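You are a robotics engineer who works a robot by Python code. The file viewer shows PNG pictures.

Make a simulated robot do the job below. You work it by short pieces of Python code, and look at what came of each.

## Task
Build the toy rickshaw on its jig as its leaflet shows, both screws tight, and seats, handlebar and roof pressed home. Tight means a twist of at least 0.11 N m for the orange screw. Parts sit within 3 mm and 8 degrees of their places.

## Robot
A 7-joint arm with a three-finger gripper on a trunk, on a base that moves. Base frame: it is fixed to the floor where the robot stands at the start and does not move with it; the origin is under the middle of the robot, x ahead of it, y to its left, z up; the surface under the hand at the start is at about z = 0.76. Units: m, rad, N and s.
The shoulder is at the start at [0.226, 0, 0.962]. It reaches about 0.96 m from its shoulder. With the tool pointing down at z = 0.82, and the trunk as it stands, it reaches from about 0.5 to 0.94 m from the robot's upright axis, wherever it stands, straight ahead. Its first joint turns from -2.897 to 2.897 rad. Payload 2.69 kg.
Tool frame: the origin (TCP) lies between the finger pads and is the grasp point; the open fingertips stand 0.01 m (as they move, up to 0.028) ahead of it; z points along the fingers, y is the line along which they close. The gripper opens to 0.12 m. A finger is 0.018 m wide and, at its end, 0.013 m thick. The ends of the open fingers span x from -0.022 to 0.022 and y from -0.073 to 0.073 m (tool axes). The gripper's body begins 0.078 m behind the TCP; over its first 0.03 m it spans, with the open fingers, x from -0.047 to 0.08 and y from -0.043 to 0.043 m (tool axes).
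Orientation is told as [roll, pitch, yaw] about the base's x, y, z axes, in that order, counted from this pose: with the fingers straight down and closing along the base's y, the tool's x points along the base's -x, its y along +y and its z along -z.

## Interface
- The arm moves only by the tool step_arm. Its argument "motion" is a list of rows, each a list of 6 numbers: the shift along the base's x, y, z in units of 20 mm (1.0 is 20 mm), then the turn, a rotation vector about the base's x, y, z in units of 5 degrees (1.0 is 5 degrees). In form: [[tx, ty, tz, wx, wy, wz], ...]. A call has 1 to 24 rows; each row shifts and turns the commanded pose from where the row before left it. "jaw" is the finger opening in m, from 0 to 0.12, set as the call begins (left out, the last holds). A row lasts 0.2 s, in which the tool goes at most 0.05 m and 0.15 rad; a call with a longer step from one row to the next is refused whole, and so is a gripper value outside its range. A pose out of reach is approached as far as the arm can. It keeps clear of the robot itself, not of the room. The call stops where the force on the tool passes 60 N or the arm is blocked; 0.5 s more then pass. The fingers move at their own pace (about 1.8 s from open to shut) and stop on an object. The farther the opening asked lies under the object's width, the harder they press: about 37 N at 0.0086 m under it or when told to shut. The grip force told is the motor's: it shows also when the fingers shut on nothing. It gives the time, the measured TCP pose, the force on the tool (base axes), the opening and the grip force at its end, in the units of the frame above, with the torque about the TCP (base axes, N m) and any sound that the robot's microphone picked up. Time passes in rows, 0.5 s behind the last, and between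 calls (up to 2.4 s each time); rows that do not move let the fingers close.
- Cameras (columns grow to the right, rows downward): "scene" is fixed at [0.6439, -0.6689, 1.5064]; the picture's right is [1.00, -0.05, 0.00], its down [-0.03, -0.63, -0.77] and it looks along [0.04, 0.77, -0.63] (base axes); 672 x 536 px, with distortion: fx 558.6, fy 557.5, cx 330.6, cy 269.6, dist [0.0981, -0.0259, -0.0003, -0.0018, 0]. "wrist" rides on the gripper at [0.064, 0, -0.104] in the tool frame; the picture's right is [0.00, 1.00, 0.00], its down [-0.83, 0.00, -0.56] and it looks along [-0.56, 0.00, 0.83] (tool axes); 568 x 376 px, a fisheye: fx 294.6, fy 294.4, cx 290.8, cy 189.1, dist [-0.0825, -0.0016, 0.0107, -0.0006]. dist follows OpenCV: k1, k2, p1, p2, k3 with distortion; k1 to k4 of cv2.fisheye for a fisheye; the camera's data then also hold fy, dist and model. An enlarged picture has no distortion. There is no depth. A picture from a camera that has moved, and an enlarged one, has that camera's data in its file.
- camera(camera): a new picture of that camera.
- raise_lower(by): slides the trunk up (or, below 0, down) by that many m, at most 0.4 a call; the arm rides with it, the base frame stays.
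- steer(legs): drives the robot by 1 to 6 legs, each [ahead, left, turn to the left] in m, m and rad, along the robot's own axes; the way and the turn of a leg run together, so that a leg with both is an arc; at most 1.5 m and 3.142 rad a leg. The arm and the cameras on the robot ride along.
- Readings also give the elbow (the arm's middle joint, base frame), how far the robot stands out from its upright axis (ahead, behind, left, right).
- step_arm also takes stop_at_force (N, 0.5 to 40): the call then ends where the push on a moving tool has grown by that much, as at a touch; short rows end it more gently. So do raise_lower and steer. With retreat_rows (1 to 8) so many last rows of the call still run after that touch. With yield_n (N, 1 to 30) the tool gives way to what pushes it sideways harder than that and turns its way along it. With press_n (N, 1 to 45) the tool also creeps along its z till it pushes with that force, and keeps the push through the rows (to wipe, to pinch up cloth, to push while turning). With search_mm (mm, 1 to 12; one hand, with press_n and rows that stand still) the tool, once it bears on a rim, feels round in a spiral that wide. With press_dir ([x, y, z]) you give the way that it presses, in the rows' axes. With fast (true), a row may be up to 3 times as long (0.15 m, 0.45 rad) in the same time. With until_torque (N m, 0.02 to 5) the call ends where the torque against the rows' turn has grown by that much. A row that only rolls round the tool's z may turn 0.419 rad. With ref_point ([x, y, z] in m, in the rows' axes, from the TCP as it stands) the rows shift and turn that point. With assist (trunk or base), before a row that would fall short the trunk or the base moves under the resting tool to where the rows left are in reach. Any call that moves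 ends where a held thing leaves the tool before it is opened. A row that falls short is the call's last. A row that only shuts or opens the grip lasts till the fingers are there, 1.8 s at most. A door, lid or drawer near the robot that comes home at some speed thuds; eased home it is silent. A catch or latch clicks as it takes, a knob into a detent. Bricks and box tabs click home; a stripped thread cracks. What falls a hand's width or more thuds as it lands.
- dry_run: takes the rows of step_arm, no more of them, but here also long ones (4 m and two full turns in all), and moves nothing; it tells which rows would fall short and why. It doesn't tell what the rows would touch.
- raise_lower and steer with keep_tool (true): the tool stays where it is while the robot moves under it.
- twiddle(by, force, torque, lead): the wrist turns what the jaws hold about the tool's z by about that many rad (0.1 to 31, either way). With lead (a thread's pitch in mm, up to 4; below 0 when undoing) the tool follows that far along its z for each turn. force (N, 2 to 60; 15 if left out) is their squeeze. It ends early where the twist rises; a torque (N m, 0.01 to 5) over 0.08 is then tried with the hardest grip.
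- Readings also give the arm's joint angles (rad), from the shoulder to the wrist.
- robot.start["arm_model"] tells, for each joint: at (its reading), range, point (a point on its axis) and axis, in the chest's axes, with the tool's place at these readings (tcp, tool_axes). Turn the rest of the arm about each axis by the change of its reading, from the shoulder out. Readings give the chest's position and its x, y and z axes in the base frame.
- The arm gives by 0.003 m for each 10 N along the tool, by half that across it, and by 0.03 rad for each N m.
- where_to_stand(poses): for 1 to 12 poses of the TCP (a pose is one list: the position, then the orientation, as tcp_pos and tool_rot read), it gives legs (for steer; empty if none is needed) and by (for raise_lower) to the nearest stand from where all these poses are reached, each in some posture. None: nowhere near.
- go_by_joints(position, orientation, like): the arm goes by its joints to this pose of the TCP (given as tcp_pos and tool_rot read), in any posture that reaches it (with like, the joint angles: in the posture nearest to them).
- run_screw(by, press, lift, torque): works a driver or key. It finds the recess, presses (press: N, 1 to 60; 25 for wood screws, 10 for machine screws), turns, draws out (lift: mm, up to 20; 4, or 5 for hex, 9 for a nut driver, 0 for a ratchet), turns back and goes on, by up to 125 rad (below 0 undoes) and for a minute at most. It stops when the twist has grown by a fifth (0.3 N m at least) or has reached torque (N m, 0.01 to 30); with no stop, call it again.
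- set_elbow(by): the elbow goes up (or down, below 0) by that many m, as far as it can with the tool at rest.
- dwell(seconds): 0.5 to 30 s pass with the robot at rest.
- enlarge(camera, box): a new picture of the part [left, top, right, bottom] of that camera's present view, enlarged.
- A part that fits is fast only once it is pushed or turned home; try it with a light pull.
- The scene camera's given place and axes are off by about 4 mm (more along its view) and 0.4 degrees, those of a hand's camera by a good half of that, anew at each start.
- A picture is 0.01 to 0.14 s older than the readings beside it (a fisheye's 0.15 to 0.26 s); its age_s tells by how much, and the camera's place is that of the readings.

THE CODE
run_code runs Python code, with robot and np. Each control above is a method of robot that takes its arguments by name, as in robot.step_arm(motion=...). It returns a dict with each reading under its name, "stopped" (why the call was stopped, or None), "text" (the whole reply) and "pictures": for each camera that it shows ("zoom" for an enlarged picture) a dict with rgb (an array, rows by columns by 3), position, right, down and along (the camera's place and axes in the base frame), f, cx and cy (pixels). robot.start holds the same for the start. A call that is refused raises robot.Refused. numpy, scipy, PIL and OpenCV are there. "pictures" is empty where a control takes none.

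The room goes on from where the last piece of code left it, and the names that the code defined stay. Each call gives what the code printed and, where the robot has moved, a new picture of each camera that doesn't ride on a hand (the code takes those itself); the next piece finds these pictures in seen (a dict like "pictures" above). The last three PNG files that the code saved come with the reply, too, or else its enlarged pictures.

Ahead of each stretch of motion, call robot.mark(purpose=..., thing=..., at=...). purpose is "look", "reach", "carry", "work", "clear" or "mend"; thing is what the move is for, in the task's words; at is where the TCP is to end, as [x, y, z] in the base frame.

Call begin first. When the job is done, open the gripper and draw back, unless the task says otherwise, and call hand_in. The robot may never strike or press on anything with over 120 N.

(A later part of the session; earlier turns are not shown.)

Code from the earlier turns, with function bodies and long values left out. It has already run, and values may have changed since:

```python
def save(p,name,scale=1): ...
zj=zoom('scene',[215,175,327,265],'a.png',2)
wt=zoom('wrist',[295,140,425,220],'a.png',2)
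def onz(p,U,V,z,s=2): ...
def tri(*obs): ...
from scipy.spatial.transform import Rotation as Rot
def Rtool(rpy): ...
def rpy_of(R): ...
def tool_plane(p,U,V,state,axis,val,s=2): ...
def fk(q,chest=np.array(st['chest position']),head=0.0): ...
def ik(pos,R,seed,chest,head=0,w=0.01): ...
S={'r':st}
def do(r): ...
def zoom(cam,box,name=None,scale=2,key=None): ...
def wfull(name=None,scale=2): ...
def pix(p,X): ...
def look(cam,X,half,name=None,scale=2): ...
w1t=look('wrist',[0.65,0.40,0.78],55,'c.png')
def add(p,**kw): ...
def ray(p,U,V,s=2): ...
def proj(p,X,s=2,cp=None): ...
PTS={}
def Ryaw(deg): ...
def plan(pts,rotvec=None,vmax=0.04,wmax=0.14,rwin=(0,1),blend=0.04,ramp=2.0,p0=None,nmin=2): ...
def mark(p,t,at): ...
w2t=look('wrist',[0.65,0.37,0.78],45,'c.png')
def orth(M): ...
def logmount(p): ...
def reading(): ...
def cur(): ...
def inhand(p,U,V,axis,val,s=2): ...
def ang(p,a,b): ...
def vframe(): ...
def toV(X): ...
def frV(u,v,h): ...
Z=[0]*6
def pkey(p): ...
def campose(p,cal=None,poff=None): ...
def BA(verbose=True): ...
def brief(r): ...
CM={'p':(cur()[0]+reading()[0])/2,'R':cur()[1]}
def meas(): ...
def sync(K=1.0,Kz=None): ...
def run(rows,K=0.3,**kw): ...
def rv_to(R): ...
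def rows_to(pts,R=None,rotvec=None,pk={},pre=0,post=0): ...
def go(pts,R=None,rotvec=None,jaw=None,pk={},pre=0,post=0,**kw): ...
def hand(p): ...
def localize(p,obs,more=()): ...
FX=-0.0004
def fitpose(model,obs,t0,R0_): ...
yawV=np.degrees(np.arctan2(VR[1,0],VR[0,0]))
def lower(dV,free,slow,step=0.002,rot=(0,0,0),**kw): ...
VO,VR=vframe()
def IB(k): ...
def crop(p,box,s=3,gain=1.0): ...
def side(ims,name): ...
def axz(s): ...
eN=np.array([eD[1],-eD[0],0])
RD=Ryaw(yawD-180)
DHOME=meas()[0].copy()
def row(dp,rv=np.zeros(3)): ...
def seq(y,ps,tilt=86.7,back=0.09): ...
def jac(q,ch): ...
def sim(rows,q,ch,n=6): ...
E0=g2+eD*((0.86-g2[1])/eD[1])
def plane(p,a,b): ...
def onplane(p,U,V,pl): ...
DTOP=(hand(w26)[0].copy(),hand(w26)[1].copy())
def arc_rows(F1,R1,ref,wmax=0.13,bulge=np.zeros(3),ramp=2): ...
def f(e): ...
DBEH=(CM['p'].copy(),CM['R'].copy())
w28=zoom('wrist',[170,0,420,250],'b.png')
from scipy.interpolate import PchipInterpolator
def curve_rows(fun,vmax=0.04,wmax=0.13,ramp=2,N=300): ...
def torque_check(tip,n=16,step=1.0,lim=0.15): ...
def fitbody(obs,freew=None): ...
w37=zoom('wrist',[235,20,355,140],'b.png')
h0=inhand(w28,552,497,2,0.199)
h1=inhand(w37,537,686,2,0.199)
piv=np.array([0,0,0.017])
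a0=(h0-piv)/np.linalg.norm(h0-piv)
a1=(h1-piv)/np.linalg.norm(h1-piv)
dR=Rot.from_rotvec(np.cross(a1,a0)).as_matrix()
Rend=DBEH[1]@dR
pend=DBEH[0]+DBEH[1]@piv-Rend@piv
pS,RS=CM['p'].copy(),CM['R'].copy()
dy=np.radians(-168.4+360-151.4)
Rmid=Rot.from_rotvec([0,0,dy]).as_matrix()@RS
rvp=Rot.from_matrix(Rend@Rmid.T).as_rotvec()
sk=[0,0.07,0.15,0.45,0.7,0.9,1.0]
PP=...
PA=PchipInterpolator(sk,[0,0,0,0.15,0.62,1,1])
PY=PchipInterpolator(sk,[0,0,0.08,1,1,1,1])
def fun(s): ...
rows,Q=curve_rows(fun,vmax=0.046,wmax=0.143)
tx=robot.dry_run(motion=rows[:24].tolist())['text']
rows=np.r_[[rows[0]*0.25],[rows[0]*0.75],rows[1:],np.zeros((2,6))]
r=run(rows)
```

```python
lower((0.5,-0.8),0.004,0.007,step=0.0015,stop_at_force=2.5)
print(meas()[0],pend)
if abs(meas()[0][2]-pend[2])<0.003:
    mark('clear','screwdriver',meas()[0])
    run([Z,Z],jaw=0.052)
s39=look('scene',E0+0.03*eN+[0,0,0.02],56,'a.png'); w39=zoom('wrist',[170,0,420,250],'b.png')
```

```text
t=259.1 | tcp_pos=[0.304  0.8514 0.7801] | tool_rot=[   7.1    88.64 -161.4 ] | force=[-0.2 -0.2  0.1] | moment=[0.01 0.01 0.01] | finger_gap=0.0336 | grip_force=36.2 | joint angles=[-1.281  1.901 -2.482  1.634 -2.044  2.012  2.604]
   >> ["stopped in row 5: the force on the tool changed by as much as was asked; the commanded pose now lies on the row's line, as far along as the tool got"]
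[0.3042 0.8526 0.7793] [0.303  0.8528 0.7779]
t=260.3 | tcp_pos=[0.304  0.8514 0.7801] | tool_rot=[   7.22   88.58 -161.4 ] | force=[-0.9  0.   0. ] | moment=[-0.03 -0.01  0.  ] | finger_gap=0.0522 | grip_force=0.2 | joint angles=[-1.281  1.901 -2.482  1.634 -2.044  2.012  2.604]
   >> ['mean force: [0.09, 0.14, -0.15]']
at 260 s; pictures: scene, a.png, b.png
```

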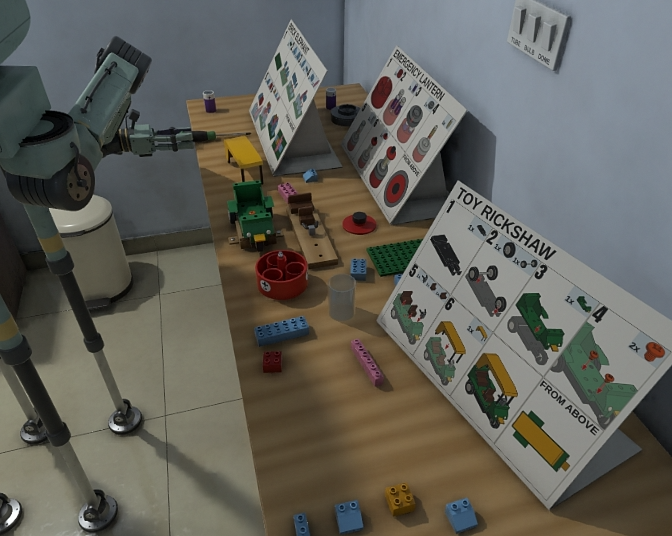

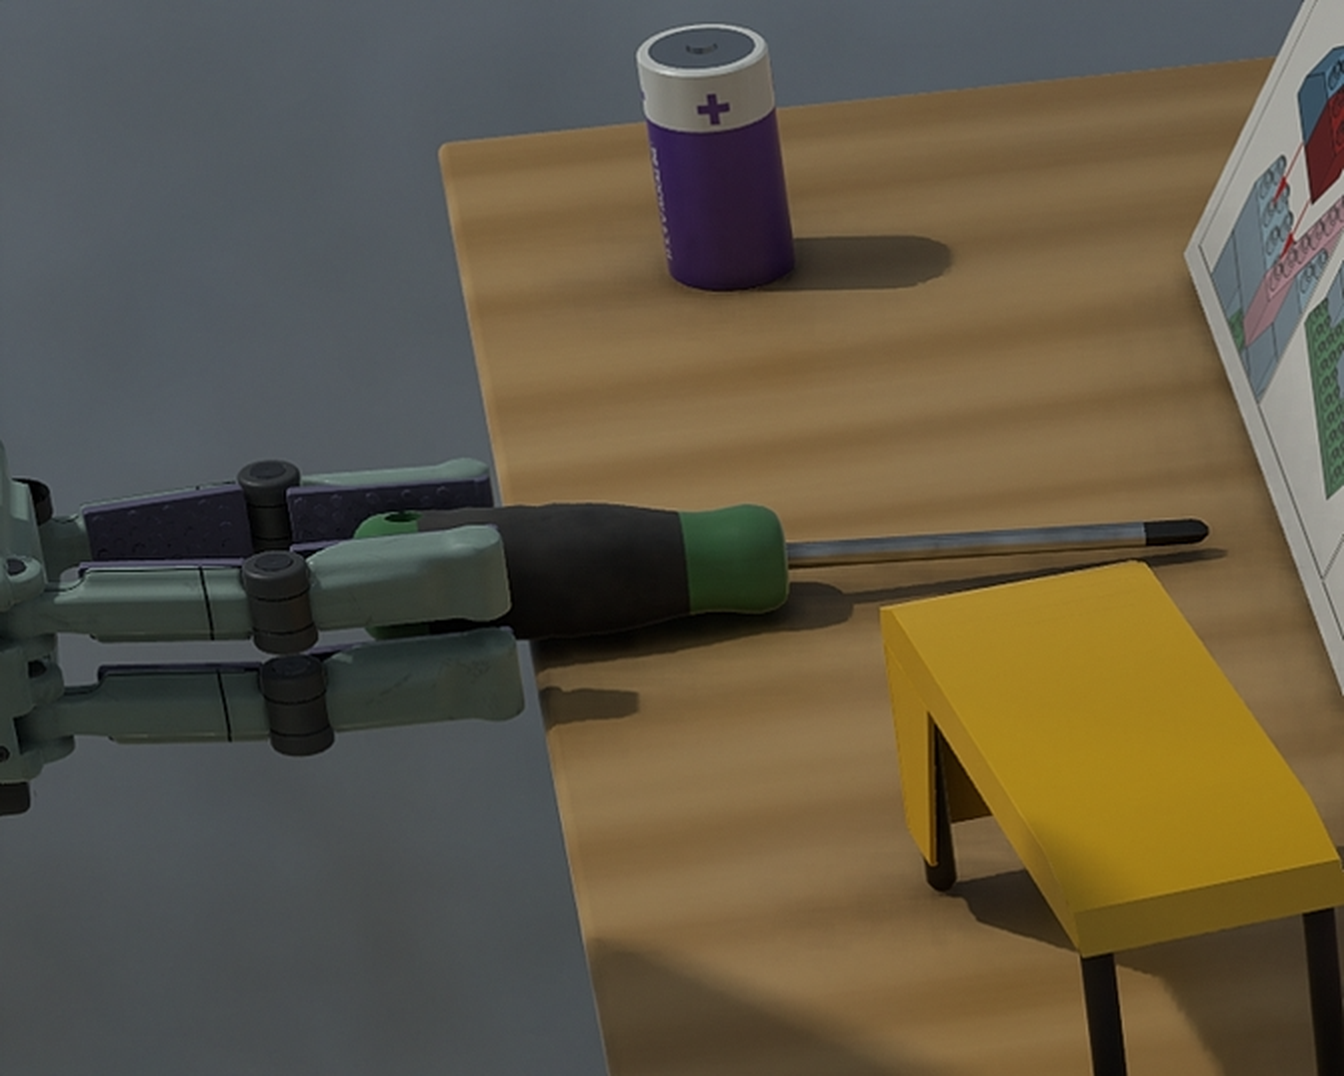

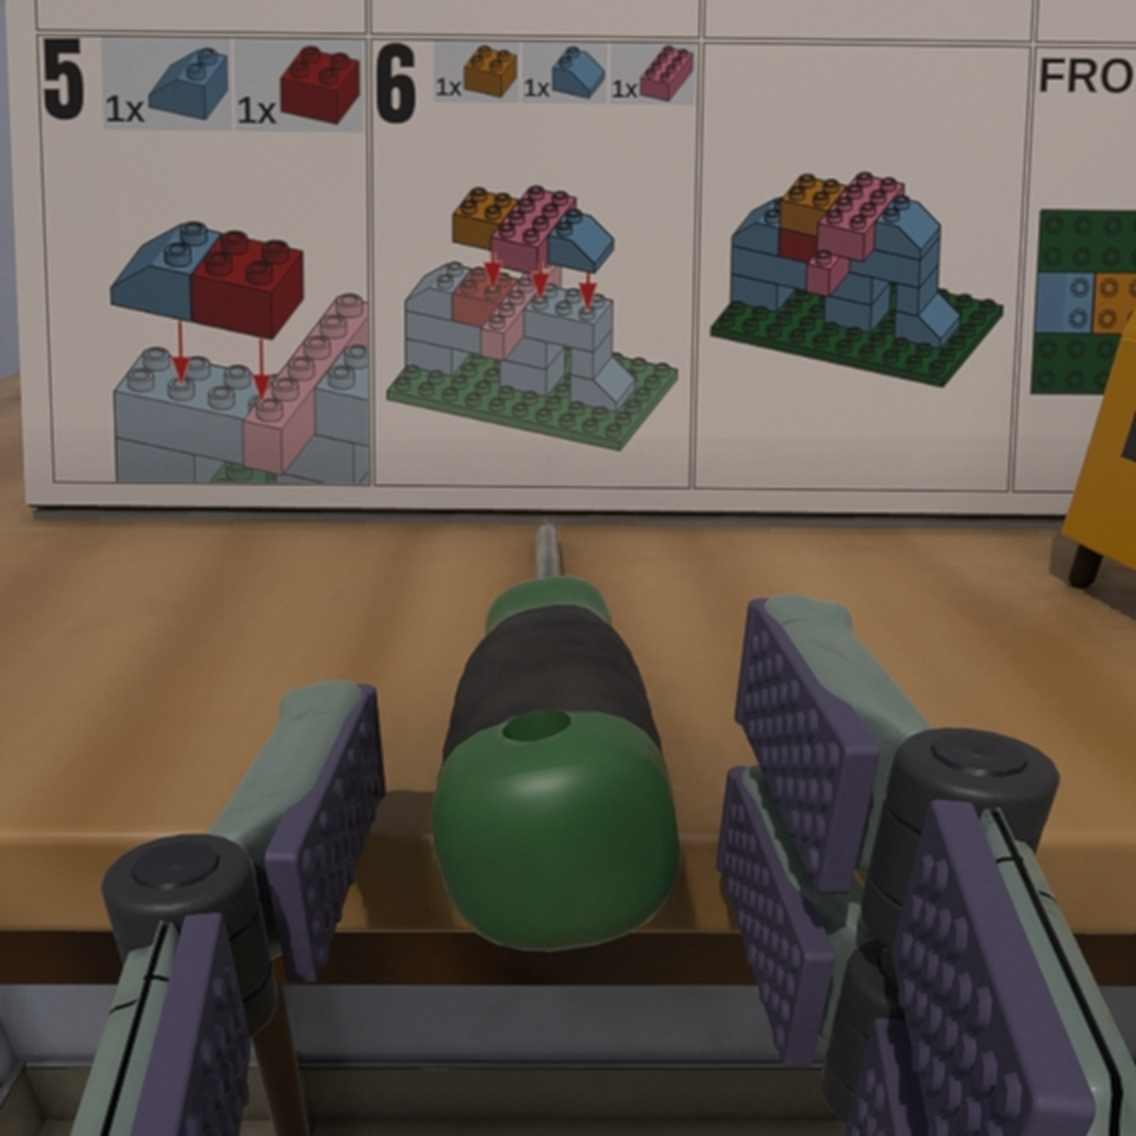

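```python
ref=np.array([FX,0,0.029])
F1=DTOP[0]+0.001*eN+[0,0,0.002]+DTOP[1]@ref
rows=np.r_[arc_rows(F1,DTOP[1],ref,bulge=np.array([0,0,0.004])-0.004*eN),np.zeros((1,6))]
mark('reach','screwdriver',F1-DTOP[1]@ref)
r=run(rows); err=meas()[0]-(F1-DTOP[1]@ref); print(1000*err)
if not r['stopped'] and np.linalg.norm(err)<0.005:
    r=run([Z,Z],jaw=0.027)
    if 0.031<r['finger_gap']<0.036:
        sync(1); p0=CM['p'].copy(); tg=np.r_[DHOME[:2],p0[2]]
        mark('carry','screwdriver',tg)
        go([p0+[0,0,0.035],tg+[0,0,0.035],tg+[0,0,0.006]],RD,pk=dict(rwin=(0.08,0.85),blend=0.03,vmax=0.02))
        lower((0,0),0.003,0.008,stop_at_force=3); print(meas()[0],tg)
w40=zoom('wrist',[170,0,420,250],'b.png')
```

```text
t=263.6 | tcp_pos=[0.3319 0.8587 0.7944] | tool_rot=[   0.23    0.   -167.65] | force=[0.2 0.6 0.3] | moment=[ 0.03 -0.01 -0.02] | finger_gap=0.0522 | grip_force=0.1 | joint angles=[-0.565  1.791 -1.644  1.459 -1.342  1.527  1.798]
[-1.3921 -0.1503  0.1655]
t=264.8 | tcp_pos=[0.332  0.8587 0.7944] | tool_rot=[   0.23    0.06 -167.76] | force=[ 1.3  0.2 -1.1] | moment=[-0.01 -0.02  0.01] | finger_gap=0.0338 | grip_force=21.2 | joint angles=[-0.565  1.792 -1.644  1.459 -1.342  1.529  1.799]
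   >> ['mean force: [-0.08, -0.1, 0.27]']
t=268.3 | tcp_pos=[0.4158 0.8031 0.7999] | tool_rot=[ -0.11   0.17 -78.44] | force=[ 0.  0. -2.] | moment=[-0.02 -0.04  0.  ] | finger_gap=0.0338 | grip_force=20.9 | joint angles=[-0.335  1.723 -1.539  1.562 -1.419  1.602  0.129]
   at [0.4156 0.803  0.7994] err cam [ 0.6 -1.  -0.5] read [ 1.  -0.8  0.4] rpy [ -0.11   0.1  -78.48]
t=269.6 | tcp_pos=[0.4161 0.8034 0.7945] | tool_rot=[ -0.11   0.17 -78.5 ] | force=[ 1.3 -0.1  0.3] | moment=[ 0.01 -0.01  0.  ] | finger_gap=0.0338 | grip_force=21.1 | joint angles=[-0.335  1.716 -1.545  1.566 -1.424  1.595  0.133]
   >> ["stopped in row 4: the force on the tool changed by as much as was asked; the commanded pose now lies on the row's line, as far along as the tool got"]
[0.416  0.8035 0.7942] [0.4148 0.8039 0.7935]
at 270 s; pictures: scene, b.png
```

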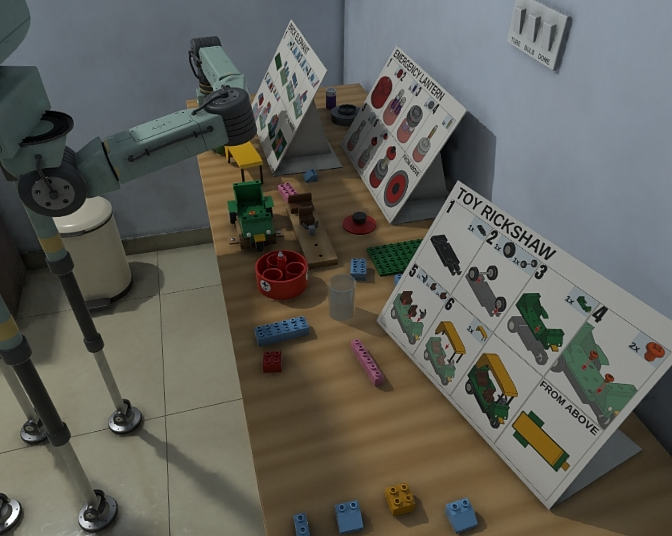

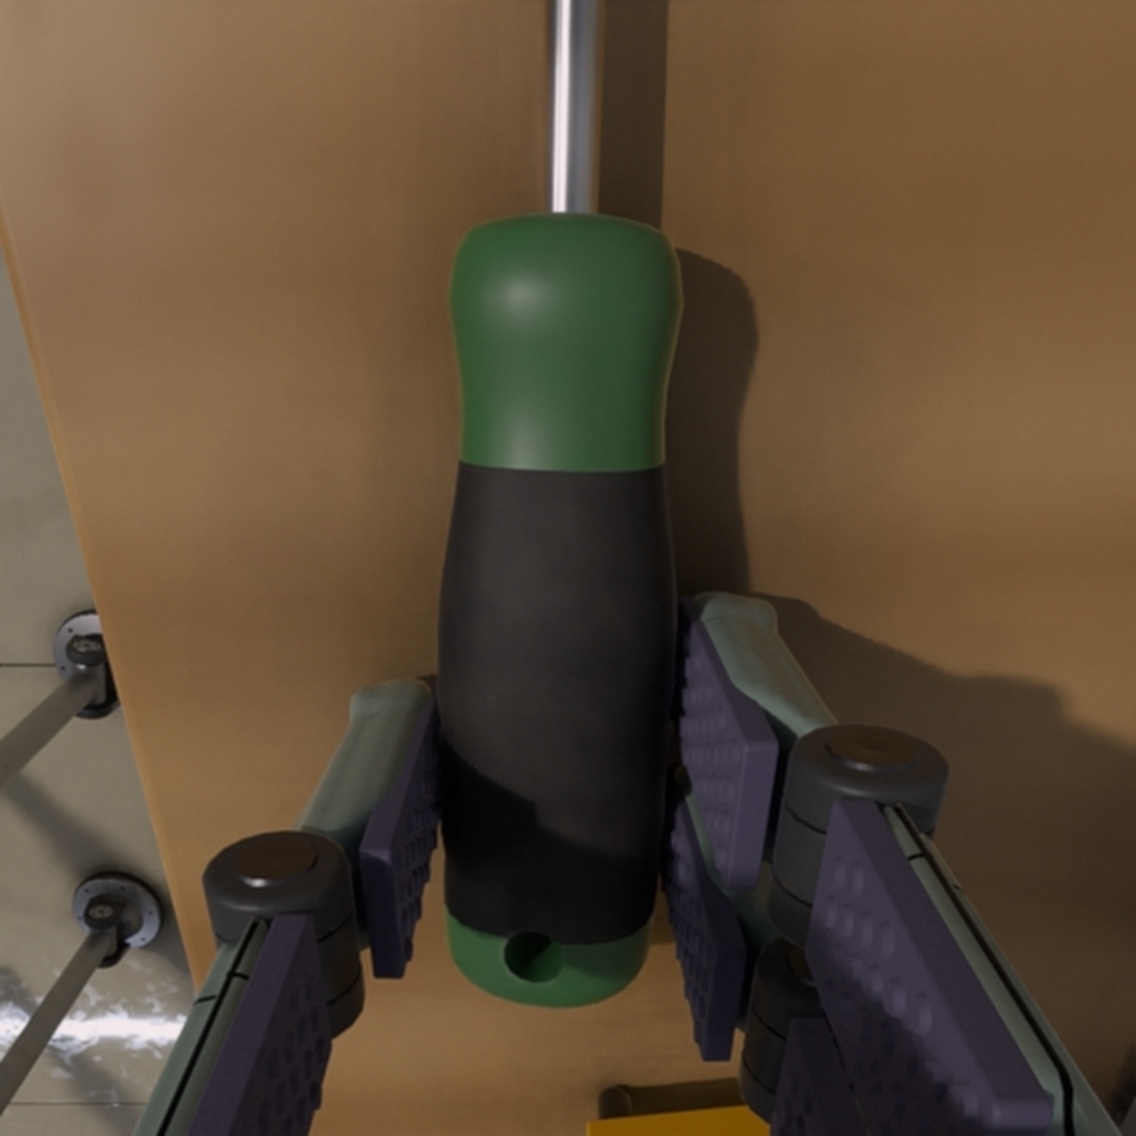

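```python
TZ=0.7702
def rel(X): v=toV(X); return np.array([v[0],v[1],round(1000*(X[2]-TZ),1)])
for n,ob in [('B back top -x',[(zj,884,246),(w1t,912,458),(wt,1083,485)]),('B back top +x',[(zj,1140,212),(w1t,984,662)]),('B seat front top -x',[(zj,910,398),(wt,922,461),(w1t,803,415)]),('B bottom front -x',[(zj,913,465),(wt,895,428)]),('B bottom rear -x',[(wt,1032,405),(w1t,945,354)]),('B seat front top +x',[(zj,1178,362),(wt,918,658),(w1t,874,628)]),
 ('D back top -x',[(zj,1003,398),(wt,792,578),(w1t,635,552)]),('D back top +x',[(zj,1160,376),(wt,790,690),(w1t,682,668)]),('D seat front top -x',[(zj,1024,531),(wt,685,546),(w1t,575,508)]),('D bottom front -x',[(zj,1025,597),(wt,664,510)]),('D bottom rear -x',[(wt,758,493),(w1t,680,448),(w2t,607,137)]),('D seat front top +x',[(zj,1186,507),(wt,687,657),(w1t,618,628)])]:
    X,e=tri(*ob); print(n,rel(X),e)
print('hb',rel(PTS['hbT']),rel(PTS['hbL']),rel(PTS['hbR']),rel(PTS['scr1']))
l5=zoom('scene',[385,280,435,345],'a.png',1.5); l5b=zoom('scene',[412,268,452,300],'b.png',1.5); l6=zoom('scene',[418,315,475,390],'c.png',1.5)
```

```text
B back top -x [-87.6  93.6  36.7] [0.4, 0.2, 0.6]
B back top +x [-87.4 145.2  36. ] [0.7, 0.7]
B seat front top -x [-62.7  93.   16.7] [0.4, 0.7, 0.6]
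B bottom front -x [-60.9  92.5   2.8] [0.1, 0.1]
B bottom rear -x [-90.1  92.9   2.5] [0.1, 0.1]
B seat front top +x [-62.  146.1  16.6] [0.8, 0.7, 0.5]
D back top -x [-29.  104.5  36.2] [0.3, 0.2, 0.1]
D back top +x [-28.4 134.5  35.9] [1.1, 0.6, 0.6]
D seat front top -x [-11.9 104.4  17. ] [0.2, 0.3, 0.2]
D bottom front -x [-10.7 103.6   2.7] [0.0, 0.0]
D bottom rear -x [-31.3 104.3   1.6] [0.5, 0.3, 0.3]
D seat front top +x [-10.8 135.   17.4] [0.9, 0.8, 0.5]
hb [ 28.7 119.7  22.2] [ 13.  102.8  22.6] [ 13.  136.7  22.5] [ 69.  119.7   7.3]
at 270 s; pictures: a.png, b.png, c.png
```

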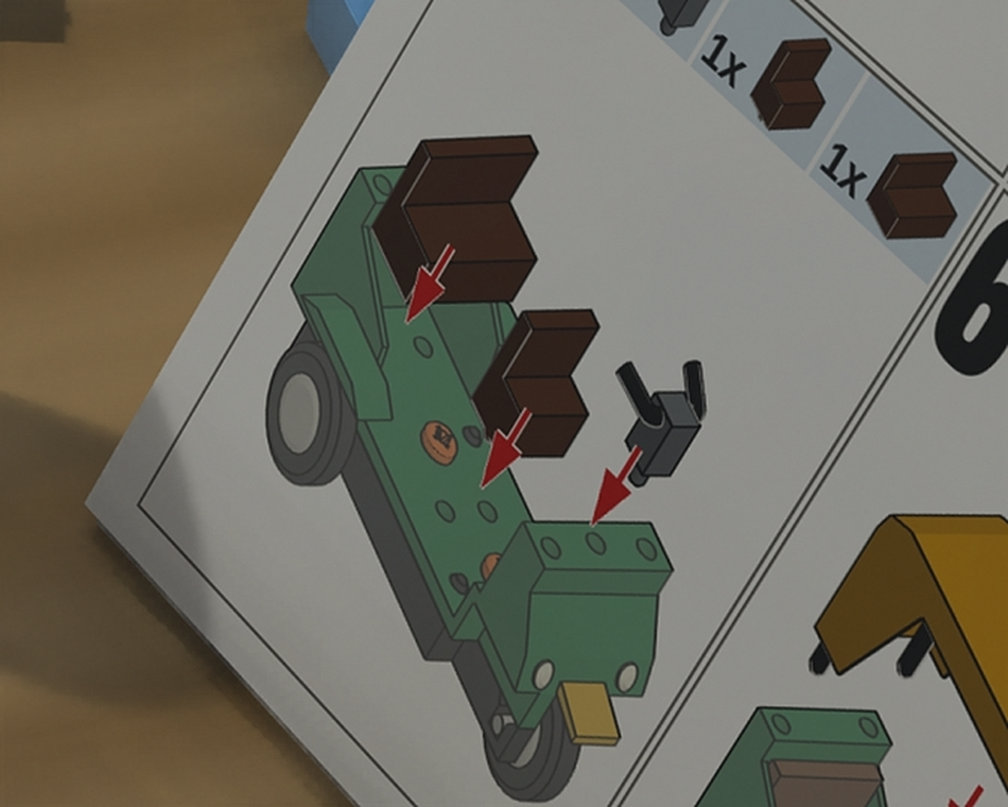

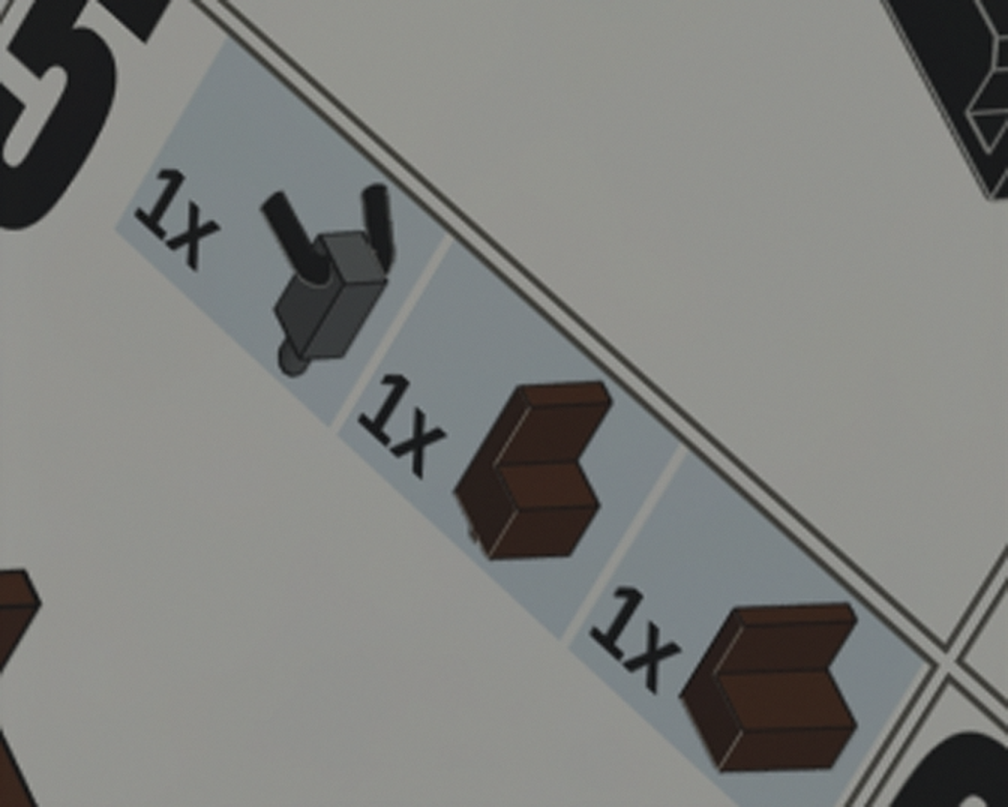

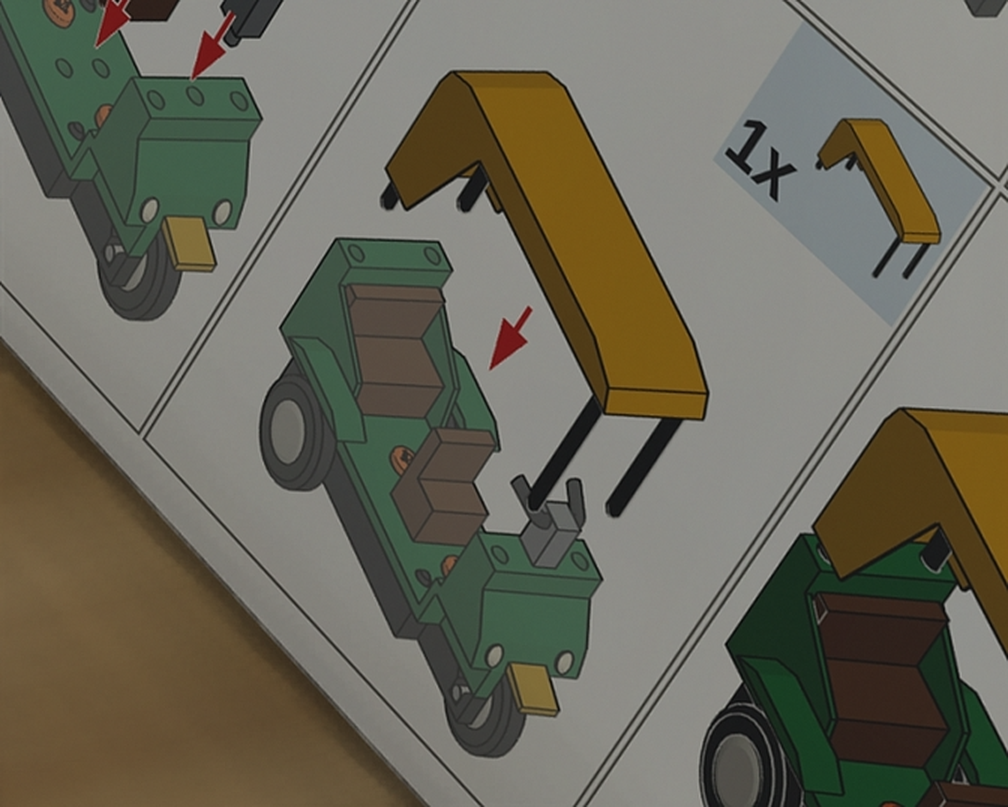

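```python
RS_=Ryaw(yawV-90)
mark('clear','screwdriver',CM['p'])
run([Z],jaw=0.050)
p0=CM['p'].copy()
tg=frV(-87.8,119.6,0); tg[2]=0.858
mark('reach','rear seat',tg)
go([p0+[0,0,0.12],[0.50,0.60,0.915],tg+[-0.005,0.005,0.045],tg],RS_,post=2,pk=dict(rwin=(0.2,0.92),blend=0.05))
w41=zoom('wrist',[170,20,420,270],'a.png'); s41=look('scene',frV(-50,90,20),56,'b.png')
```

```text
t=270.4 | tcp_pos=[0.4161 0.8035 0.7944] | tool_rot=[ -0.11   0.17 -78.5 ] | force=[ 0.3 -1.3 -0.4] | moment=[-0.04 -0.02  0.01] | finger_gap=0.0495 | grip_force=0.0 | joint angles=[-0.335  1.716 -1.545  1.566 -1.424  1.595  0.133]
   >> ['mean force: [0.19, -0.23, -0.17]']
t=274.3 | tcp_pos=[0.635  0.471  0.8581] | tool_rot=[  -0.29    0.06 -167.88] | force=[-0.8 -0.6  0.7] | moment=[-0.02  0.02 -0.02] | finger_gap=0.0495 | grip_force=0.0 | joint angles=[ 0.576  1.848 -1.452  1.782 -1.272  1.621  1.019]
   >> ['mean force: [-0.15, 0.49, -0.37]']
   at [0.6349 0.4714 0.8581] err cam [-0.8  1.7  0.2] read [-0.6  0.9  0.1] rpy [  -0.25    0.05 -167.87]
at 274 s; pictures: scene, a.png, b.png
```

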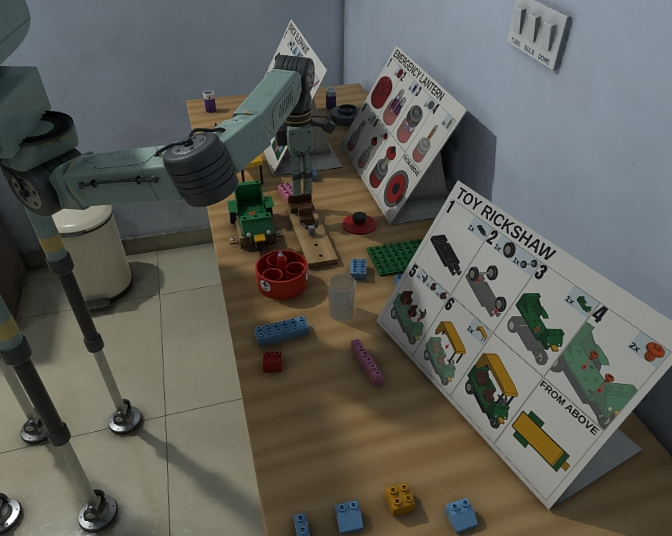

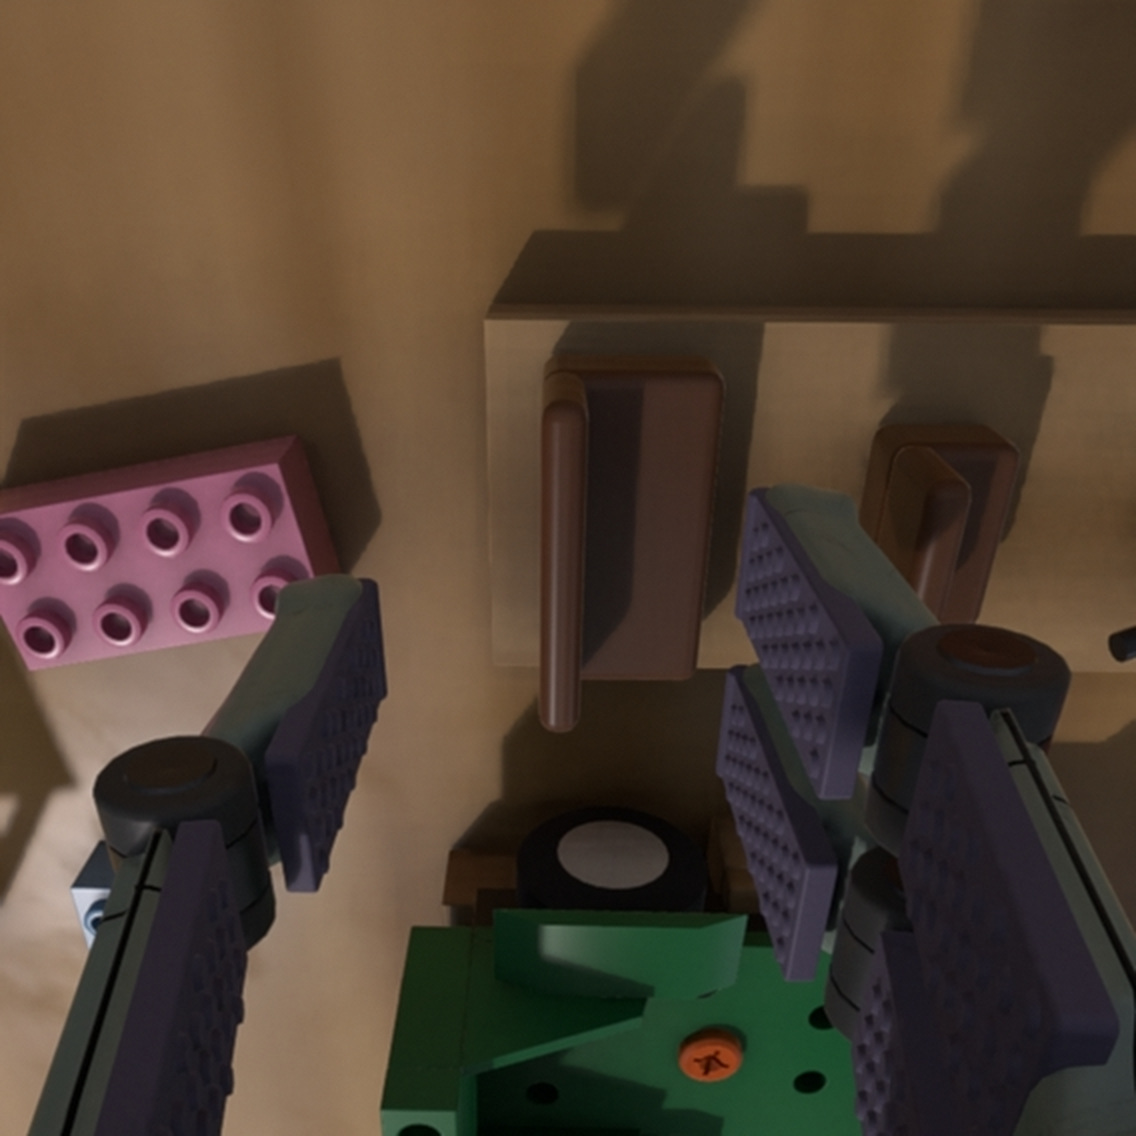

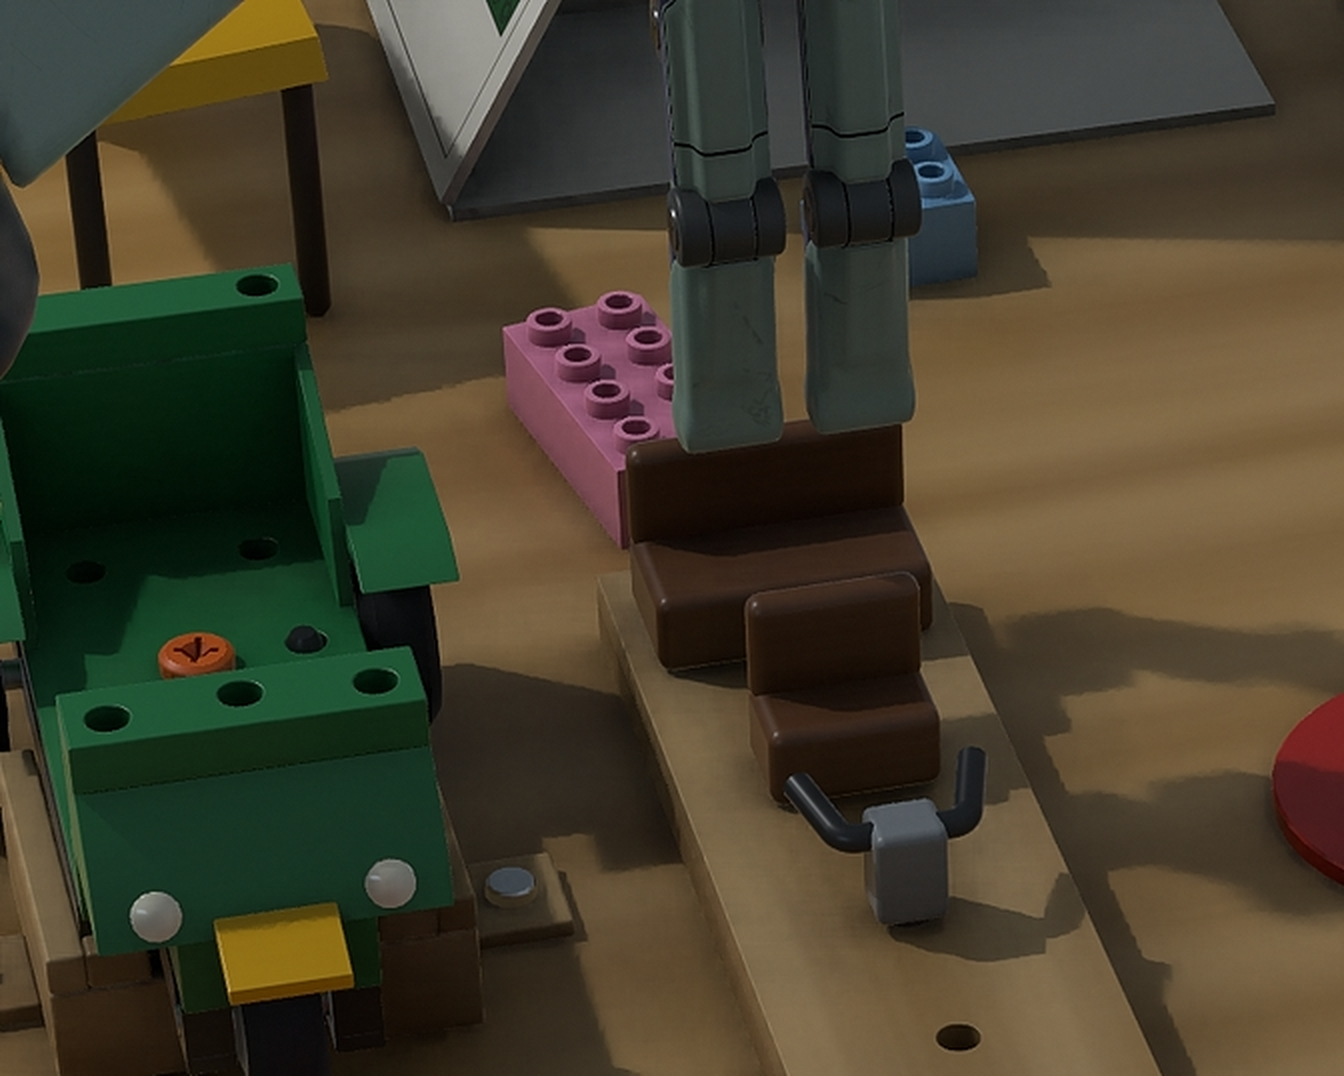

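```python
import inspect
w42=wfull('a.png'); save(w41,'b.png',2); s42=look('scene',frV(-30,60,20),100,'c.png')
print(S['r']['text'])
```

```text
t: 274.3
tcp_pos: [0.635, 0.471, 0.8581]
tool_rot: [-0.005, 0.001, -2.93]
force: [-0.8, -0.6, 0.7]
mean force: [-0.15, 0.49, -0.37]
moment: [-0.02, 0.02, -0.02]
finger_gap: 0.0495
grip_force: 0.0
joint angles: [0.576, 1.848, -1.452, 1.782, -1.272, 1.621, 1.019]
elbow: [0.4848, 0.1417, 1.0637]
joints allow a turn about the tool's z of: [2.094, -4.014]
trunk travel left (down, up): [-0.539, 0.075]
robot x, y, heading: [-0.0509, 0.2974, 0.0]
stands out: [0.774, 0.306, 0.306, 0.306]
chest position: [0.0759, 0.3018, 0.9615]
chest axes: [[1.0, 0.0001, 0.0], [-0.0001, 1.0, 0.0], [0.0, 0.0, 1.0]]
at 274 s; pictures: a.png, b.png, c.png
```

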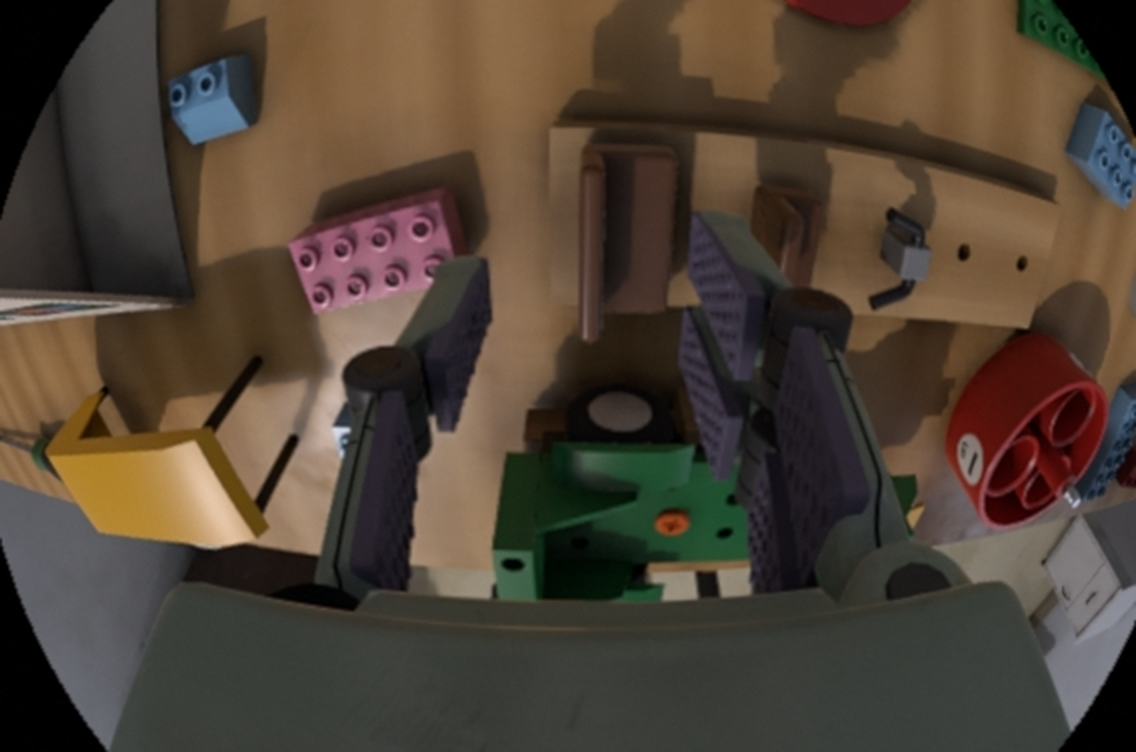

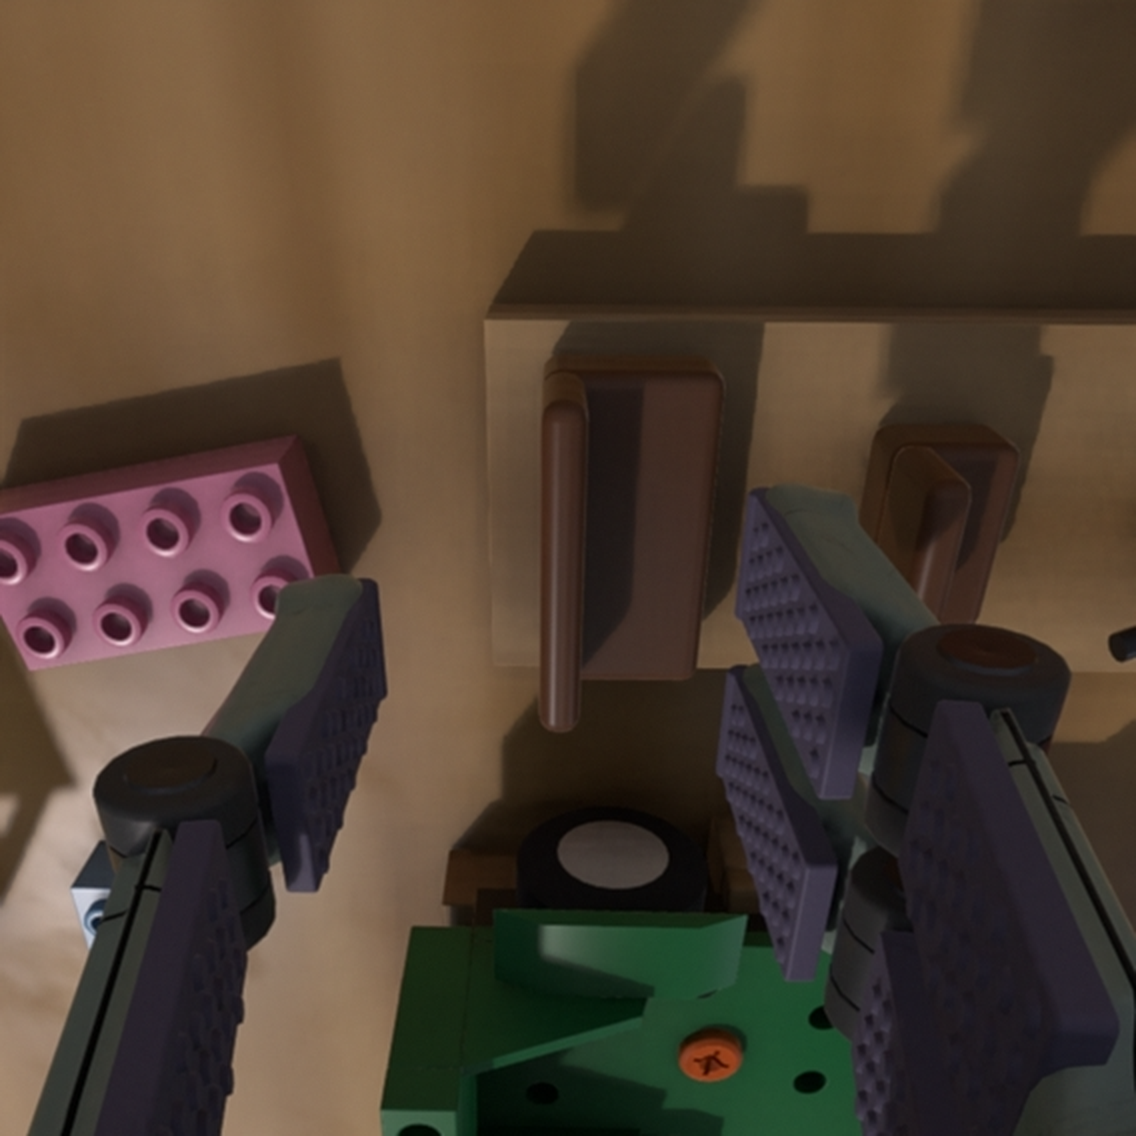

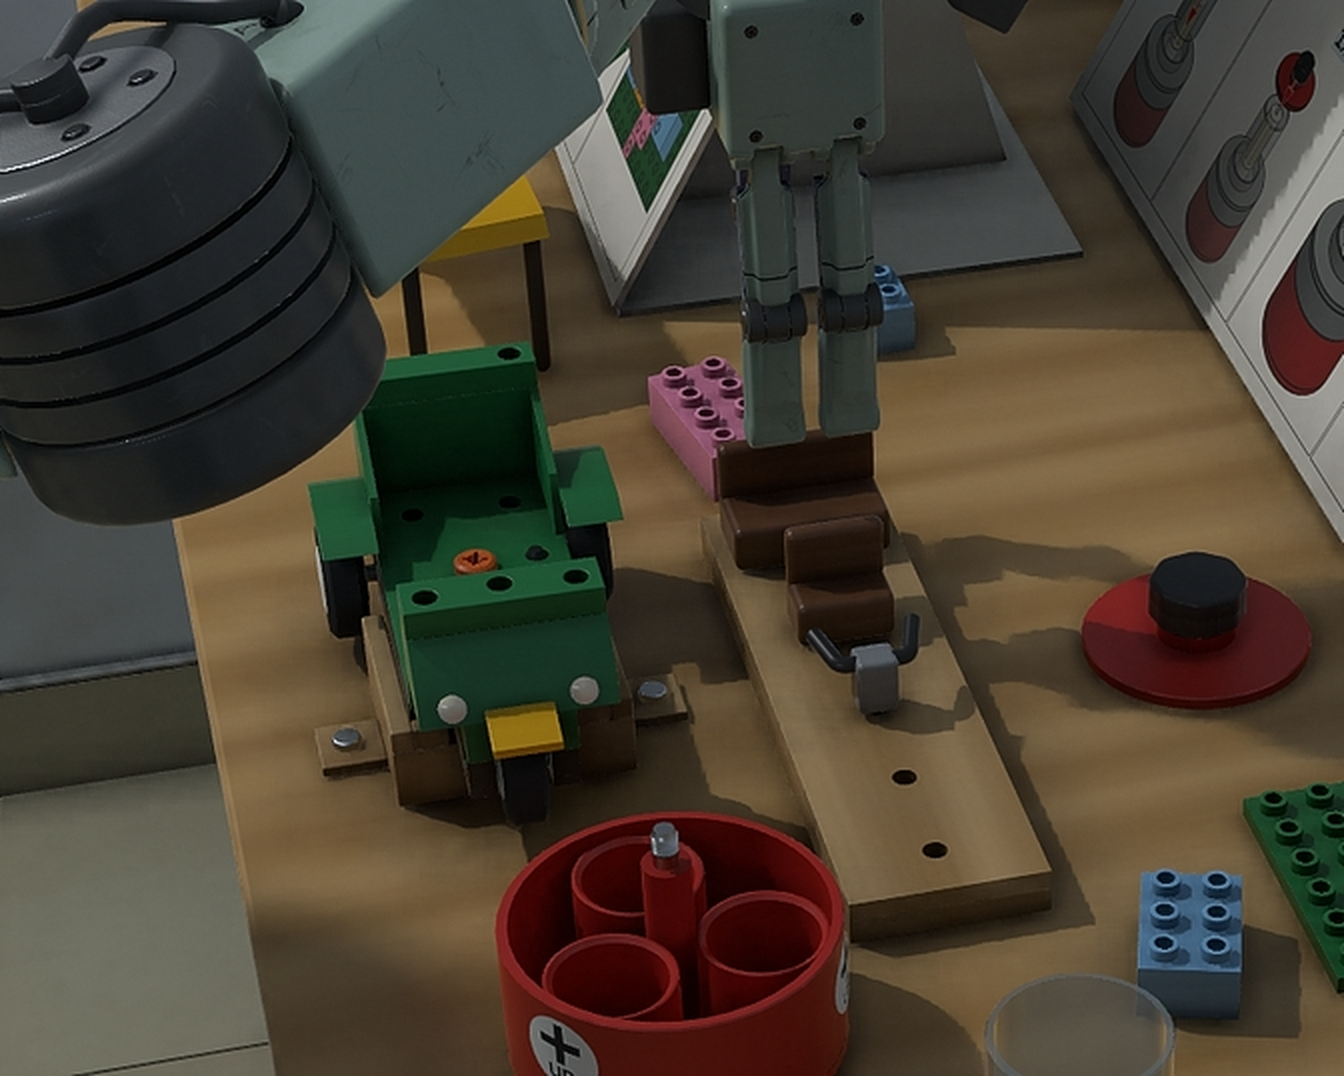

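```python
localize(w41,[('pk8',(246,516)),('pk4',(85,547)),('pk3',(116,624)),('pk1',(41,636)),('trayRm',(494,665))])
t,R=hand(w41); print('hand',t,toV(t),np.degrees(rpy_of(R)))
for uv in [(565,405),(560,727)]:
    X=onz(w41,*uv,0.8065); print(toV(X), 1000*R.T@(X-t))
for uv in [(722,378),(696,677),(600,374),(600,678)]:
    X=onz(w41,*uv,TZ+0.0165); print(toV(X), 1000*R.T@(X-t))
print('finger middle',toV(t+R@[FX,0,0.0323]))
```

```text
offset [ 0.28 -1.1   0.    0.16  0.44 -0.93] res px [ 2.1  0.3 -2.3 -0.9  1.8  1.3 -0.7  2.  -0.5 -2.8]
hand [0.6351 0.4707 0.8581] [-88.4 119.3  67.5] [  -0.213     0.0534 -167.8062]
[-87.7 146.7  15.8] [27.3942  1.0454 51.6644]
[-87.5  93.   15.8] [-26.2909   1.028   51.6145]
[-62.2 146.5  -4. ] [27.0835 26.5641 71.3694]
[-61.6  92.8  -4. ] [-26.6293  27.0411  71.3176]
[-81.9 146.9  -4. ] [27.5733  6.9475 71.4428]
[-79.8  92.4  -4. ] [-26.9813   8.8439  71.3849]
finger middle [-88.6 118.9  35.2]
at 274 s; pictures: none, as the robot has not moved
```

```python
CM['p'],CM['R']=t.copy(),R.copy()
tg=t+VR@np.array([0.001,0.0009,0]); tg[2]=0.8332
mark('reach','rear seat',tg)
d=tg-t
r=run([row(d*0.3),row(d*0.35),row(d*0.25),row(d*0.1),Z,Z],jaw=0.02)
w43=zoom('wrist',[200,30,380,210],'a.png'); s43=look('scene',frV(-85,119,15),36,'b.png')
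```

```text
t=275.6 | tcp_pos=[0.6365 0.4691 0.8327] | tool_rot=[  -0.29    0.06 -167.88] | force=[ 0.6 -0.5 -0.6] | moment=[-0.01  0.03  0.04] | finger_gap=0.0197 | grip_force=0.0 | joint angles=[ 0.578  1.805 -1.48   1.805 -1.323  1.6    1.03 ]
   >> ['mean force: [0.14, -0.25, 0.24]']
at 276 s; pictures: scene, a.png, b.png
```

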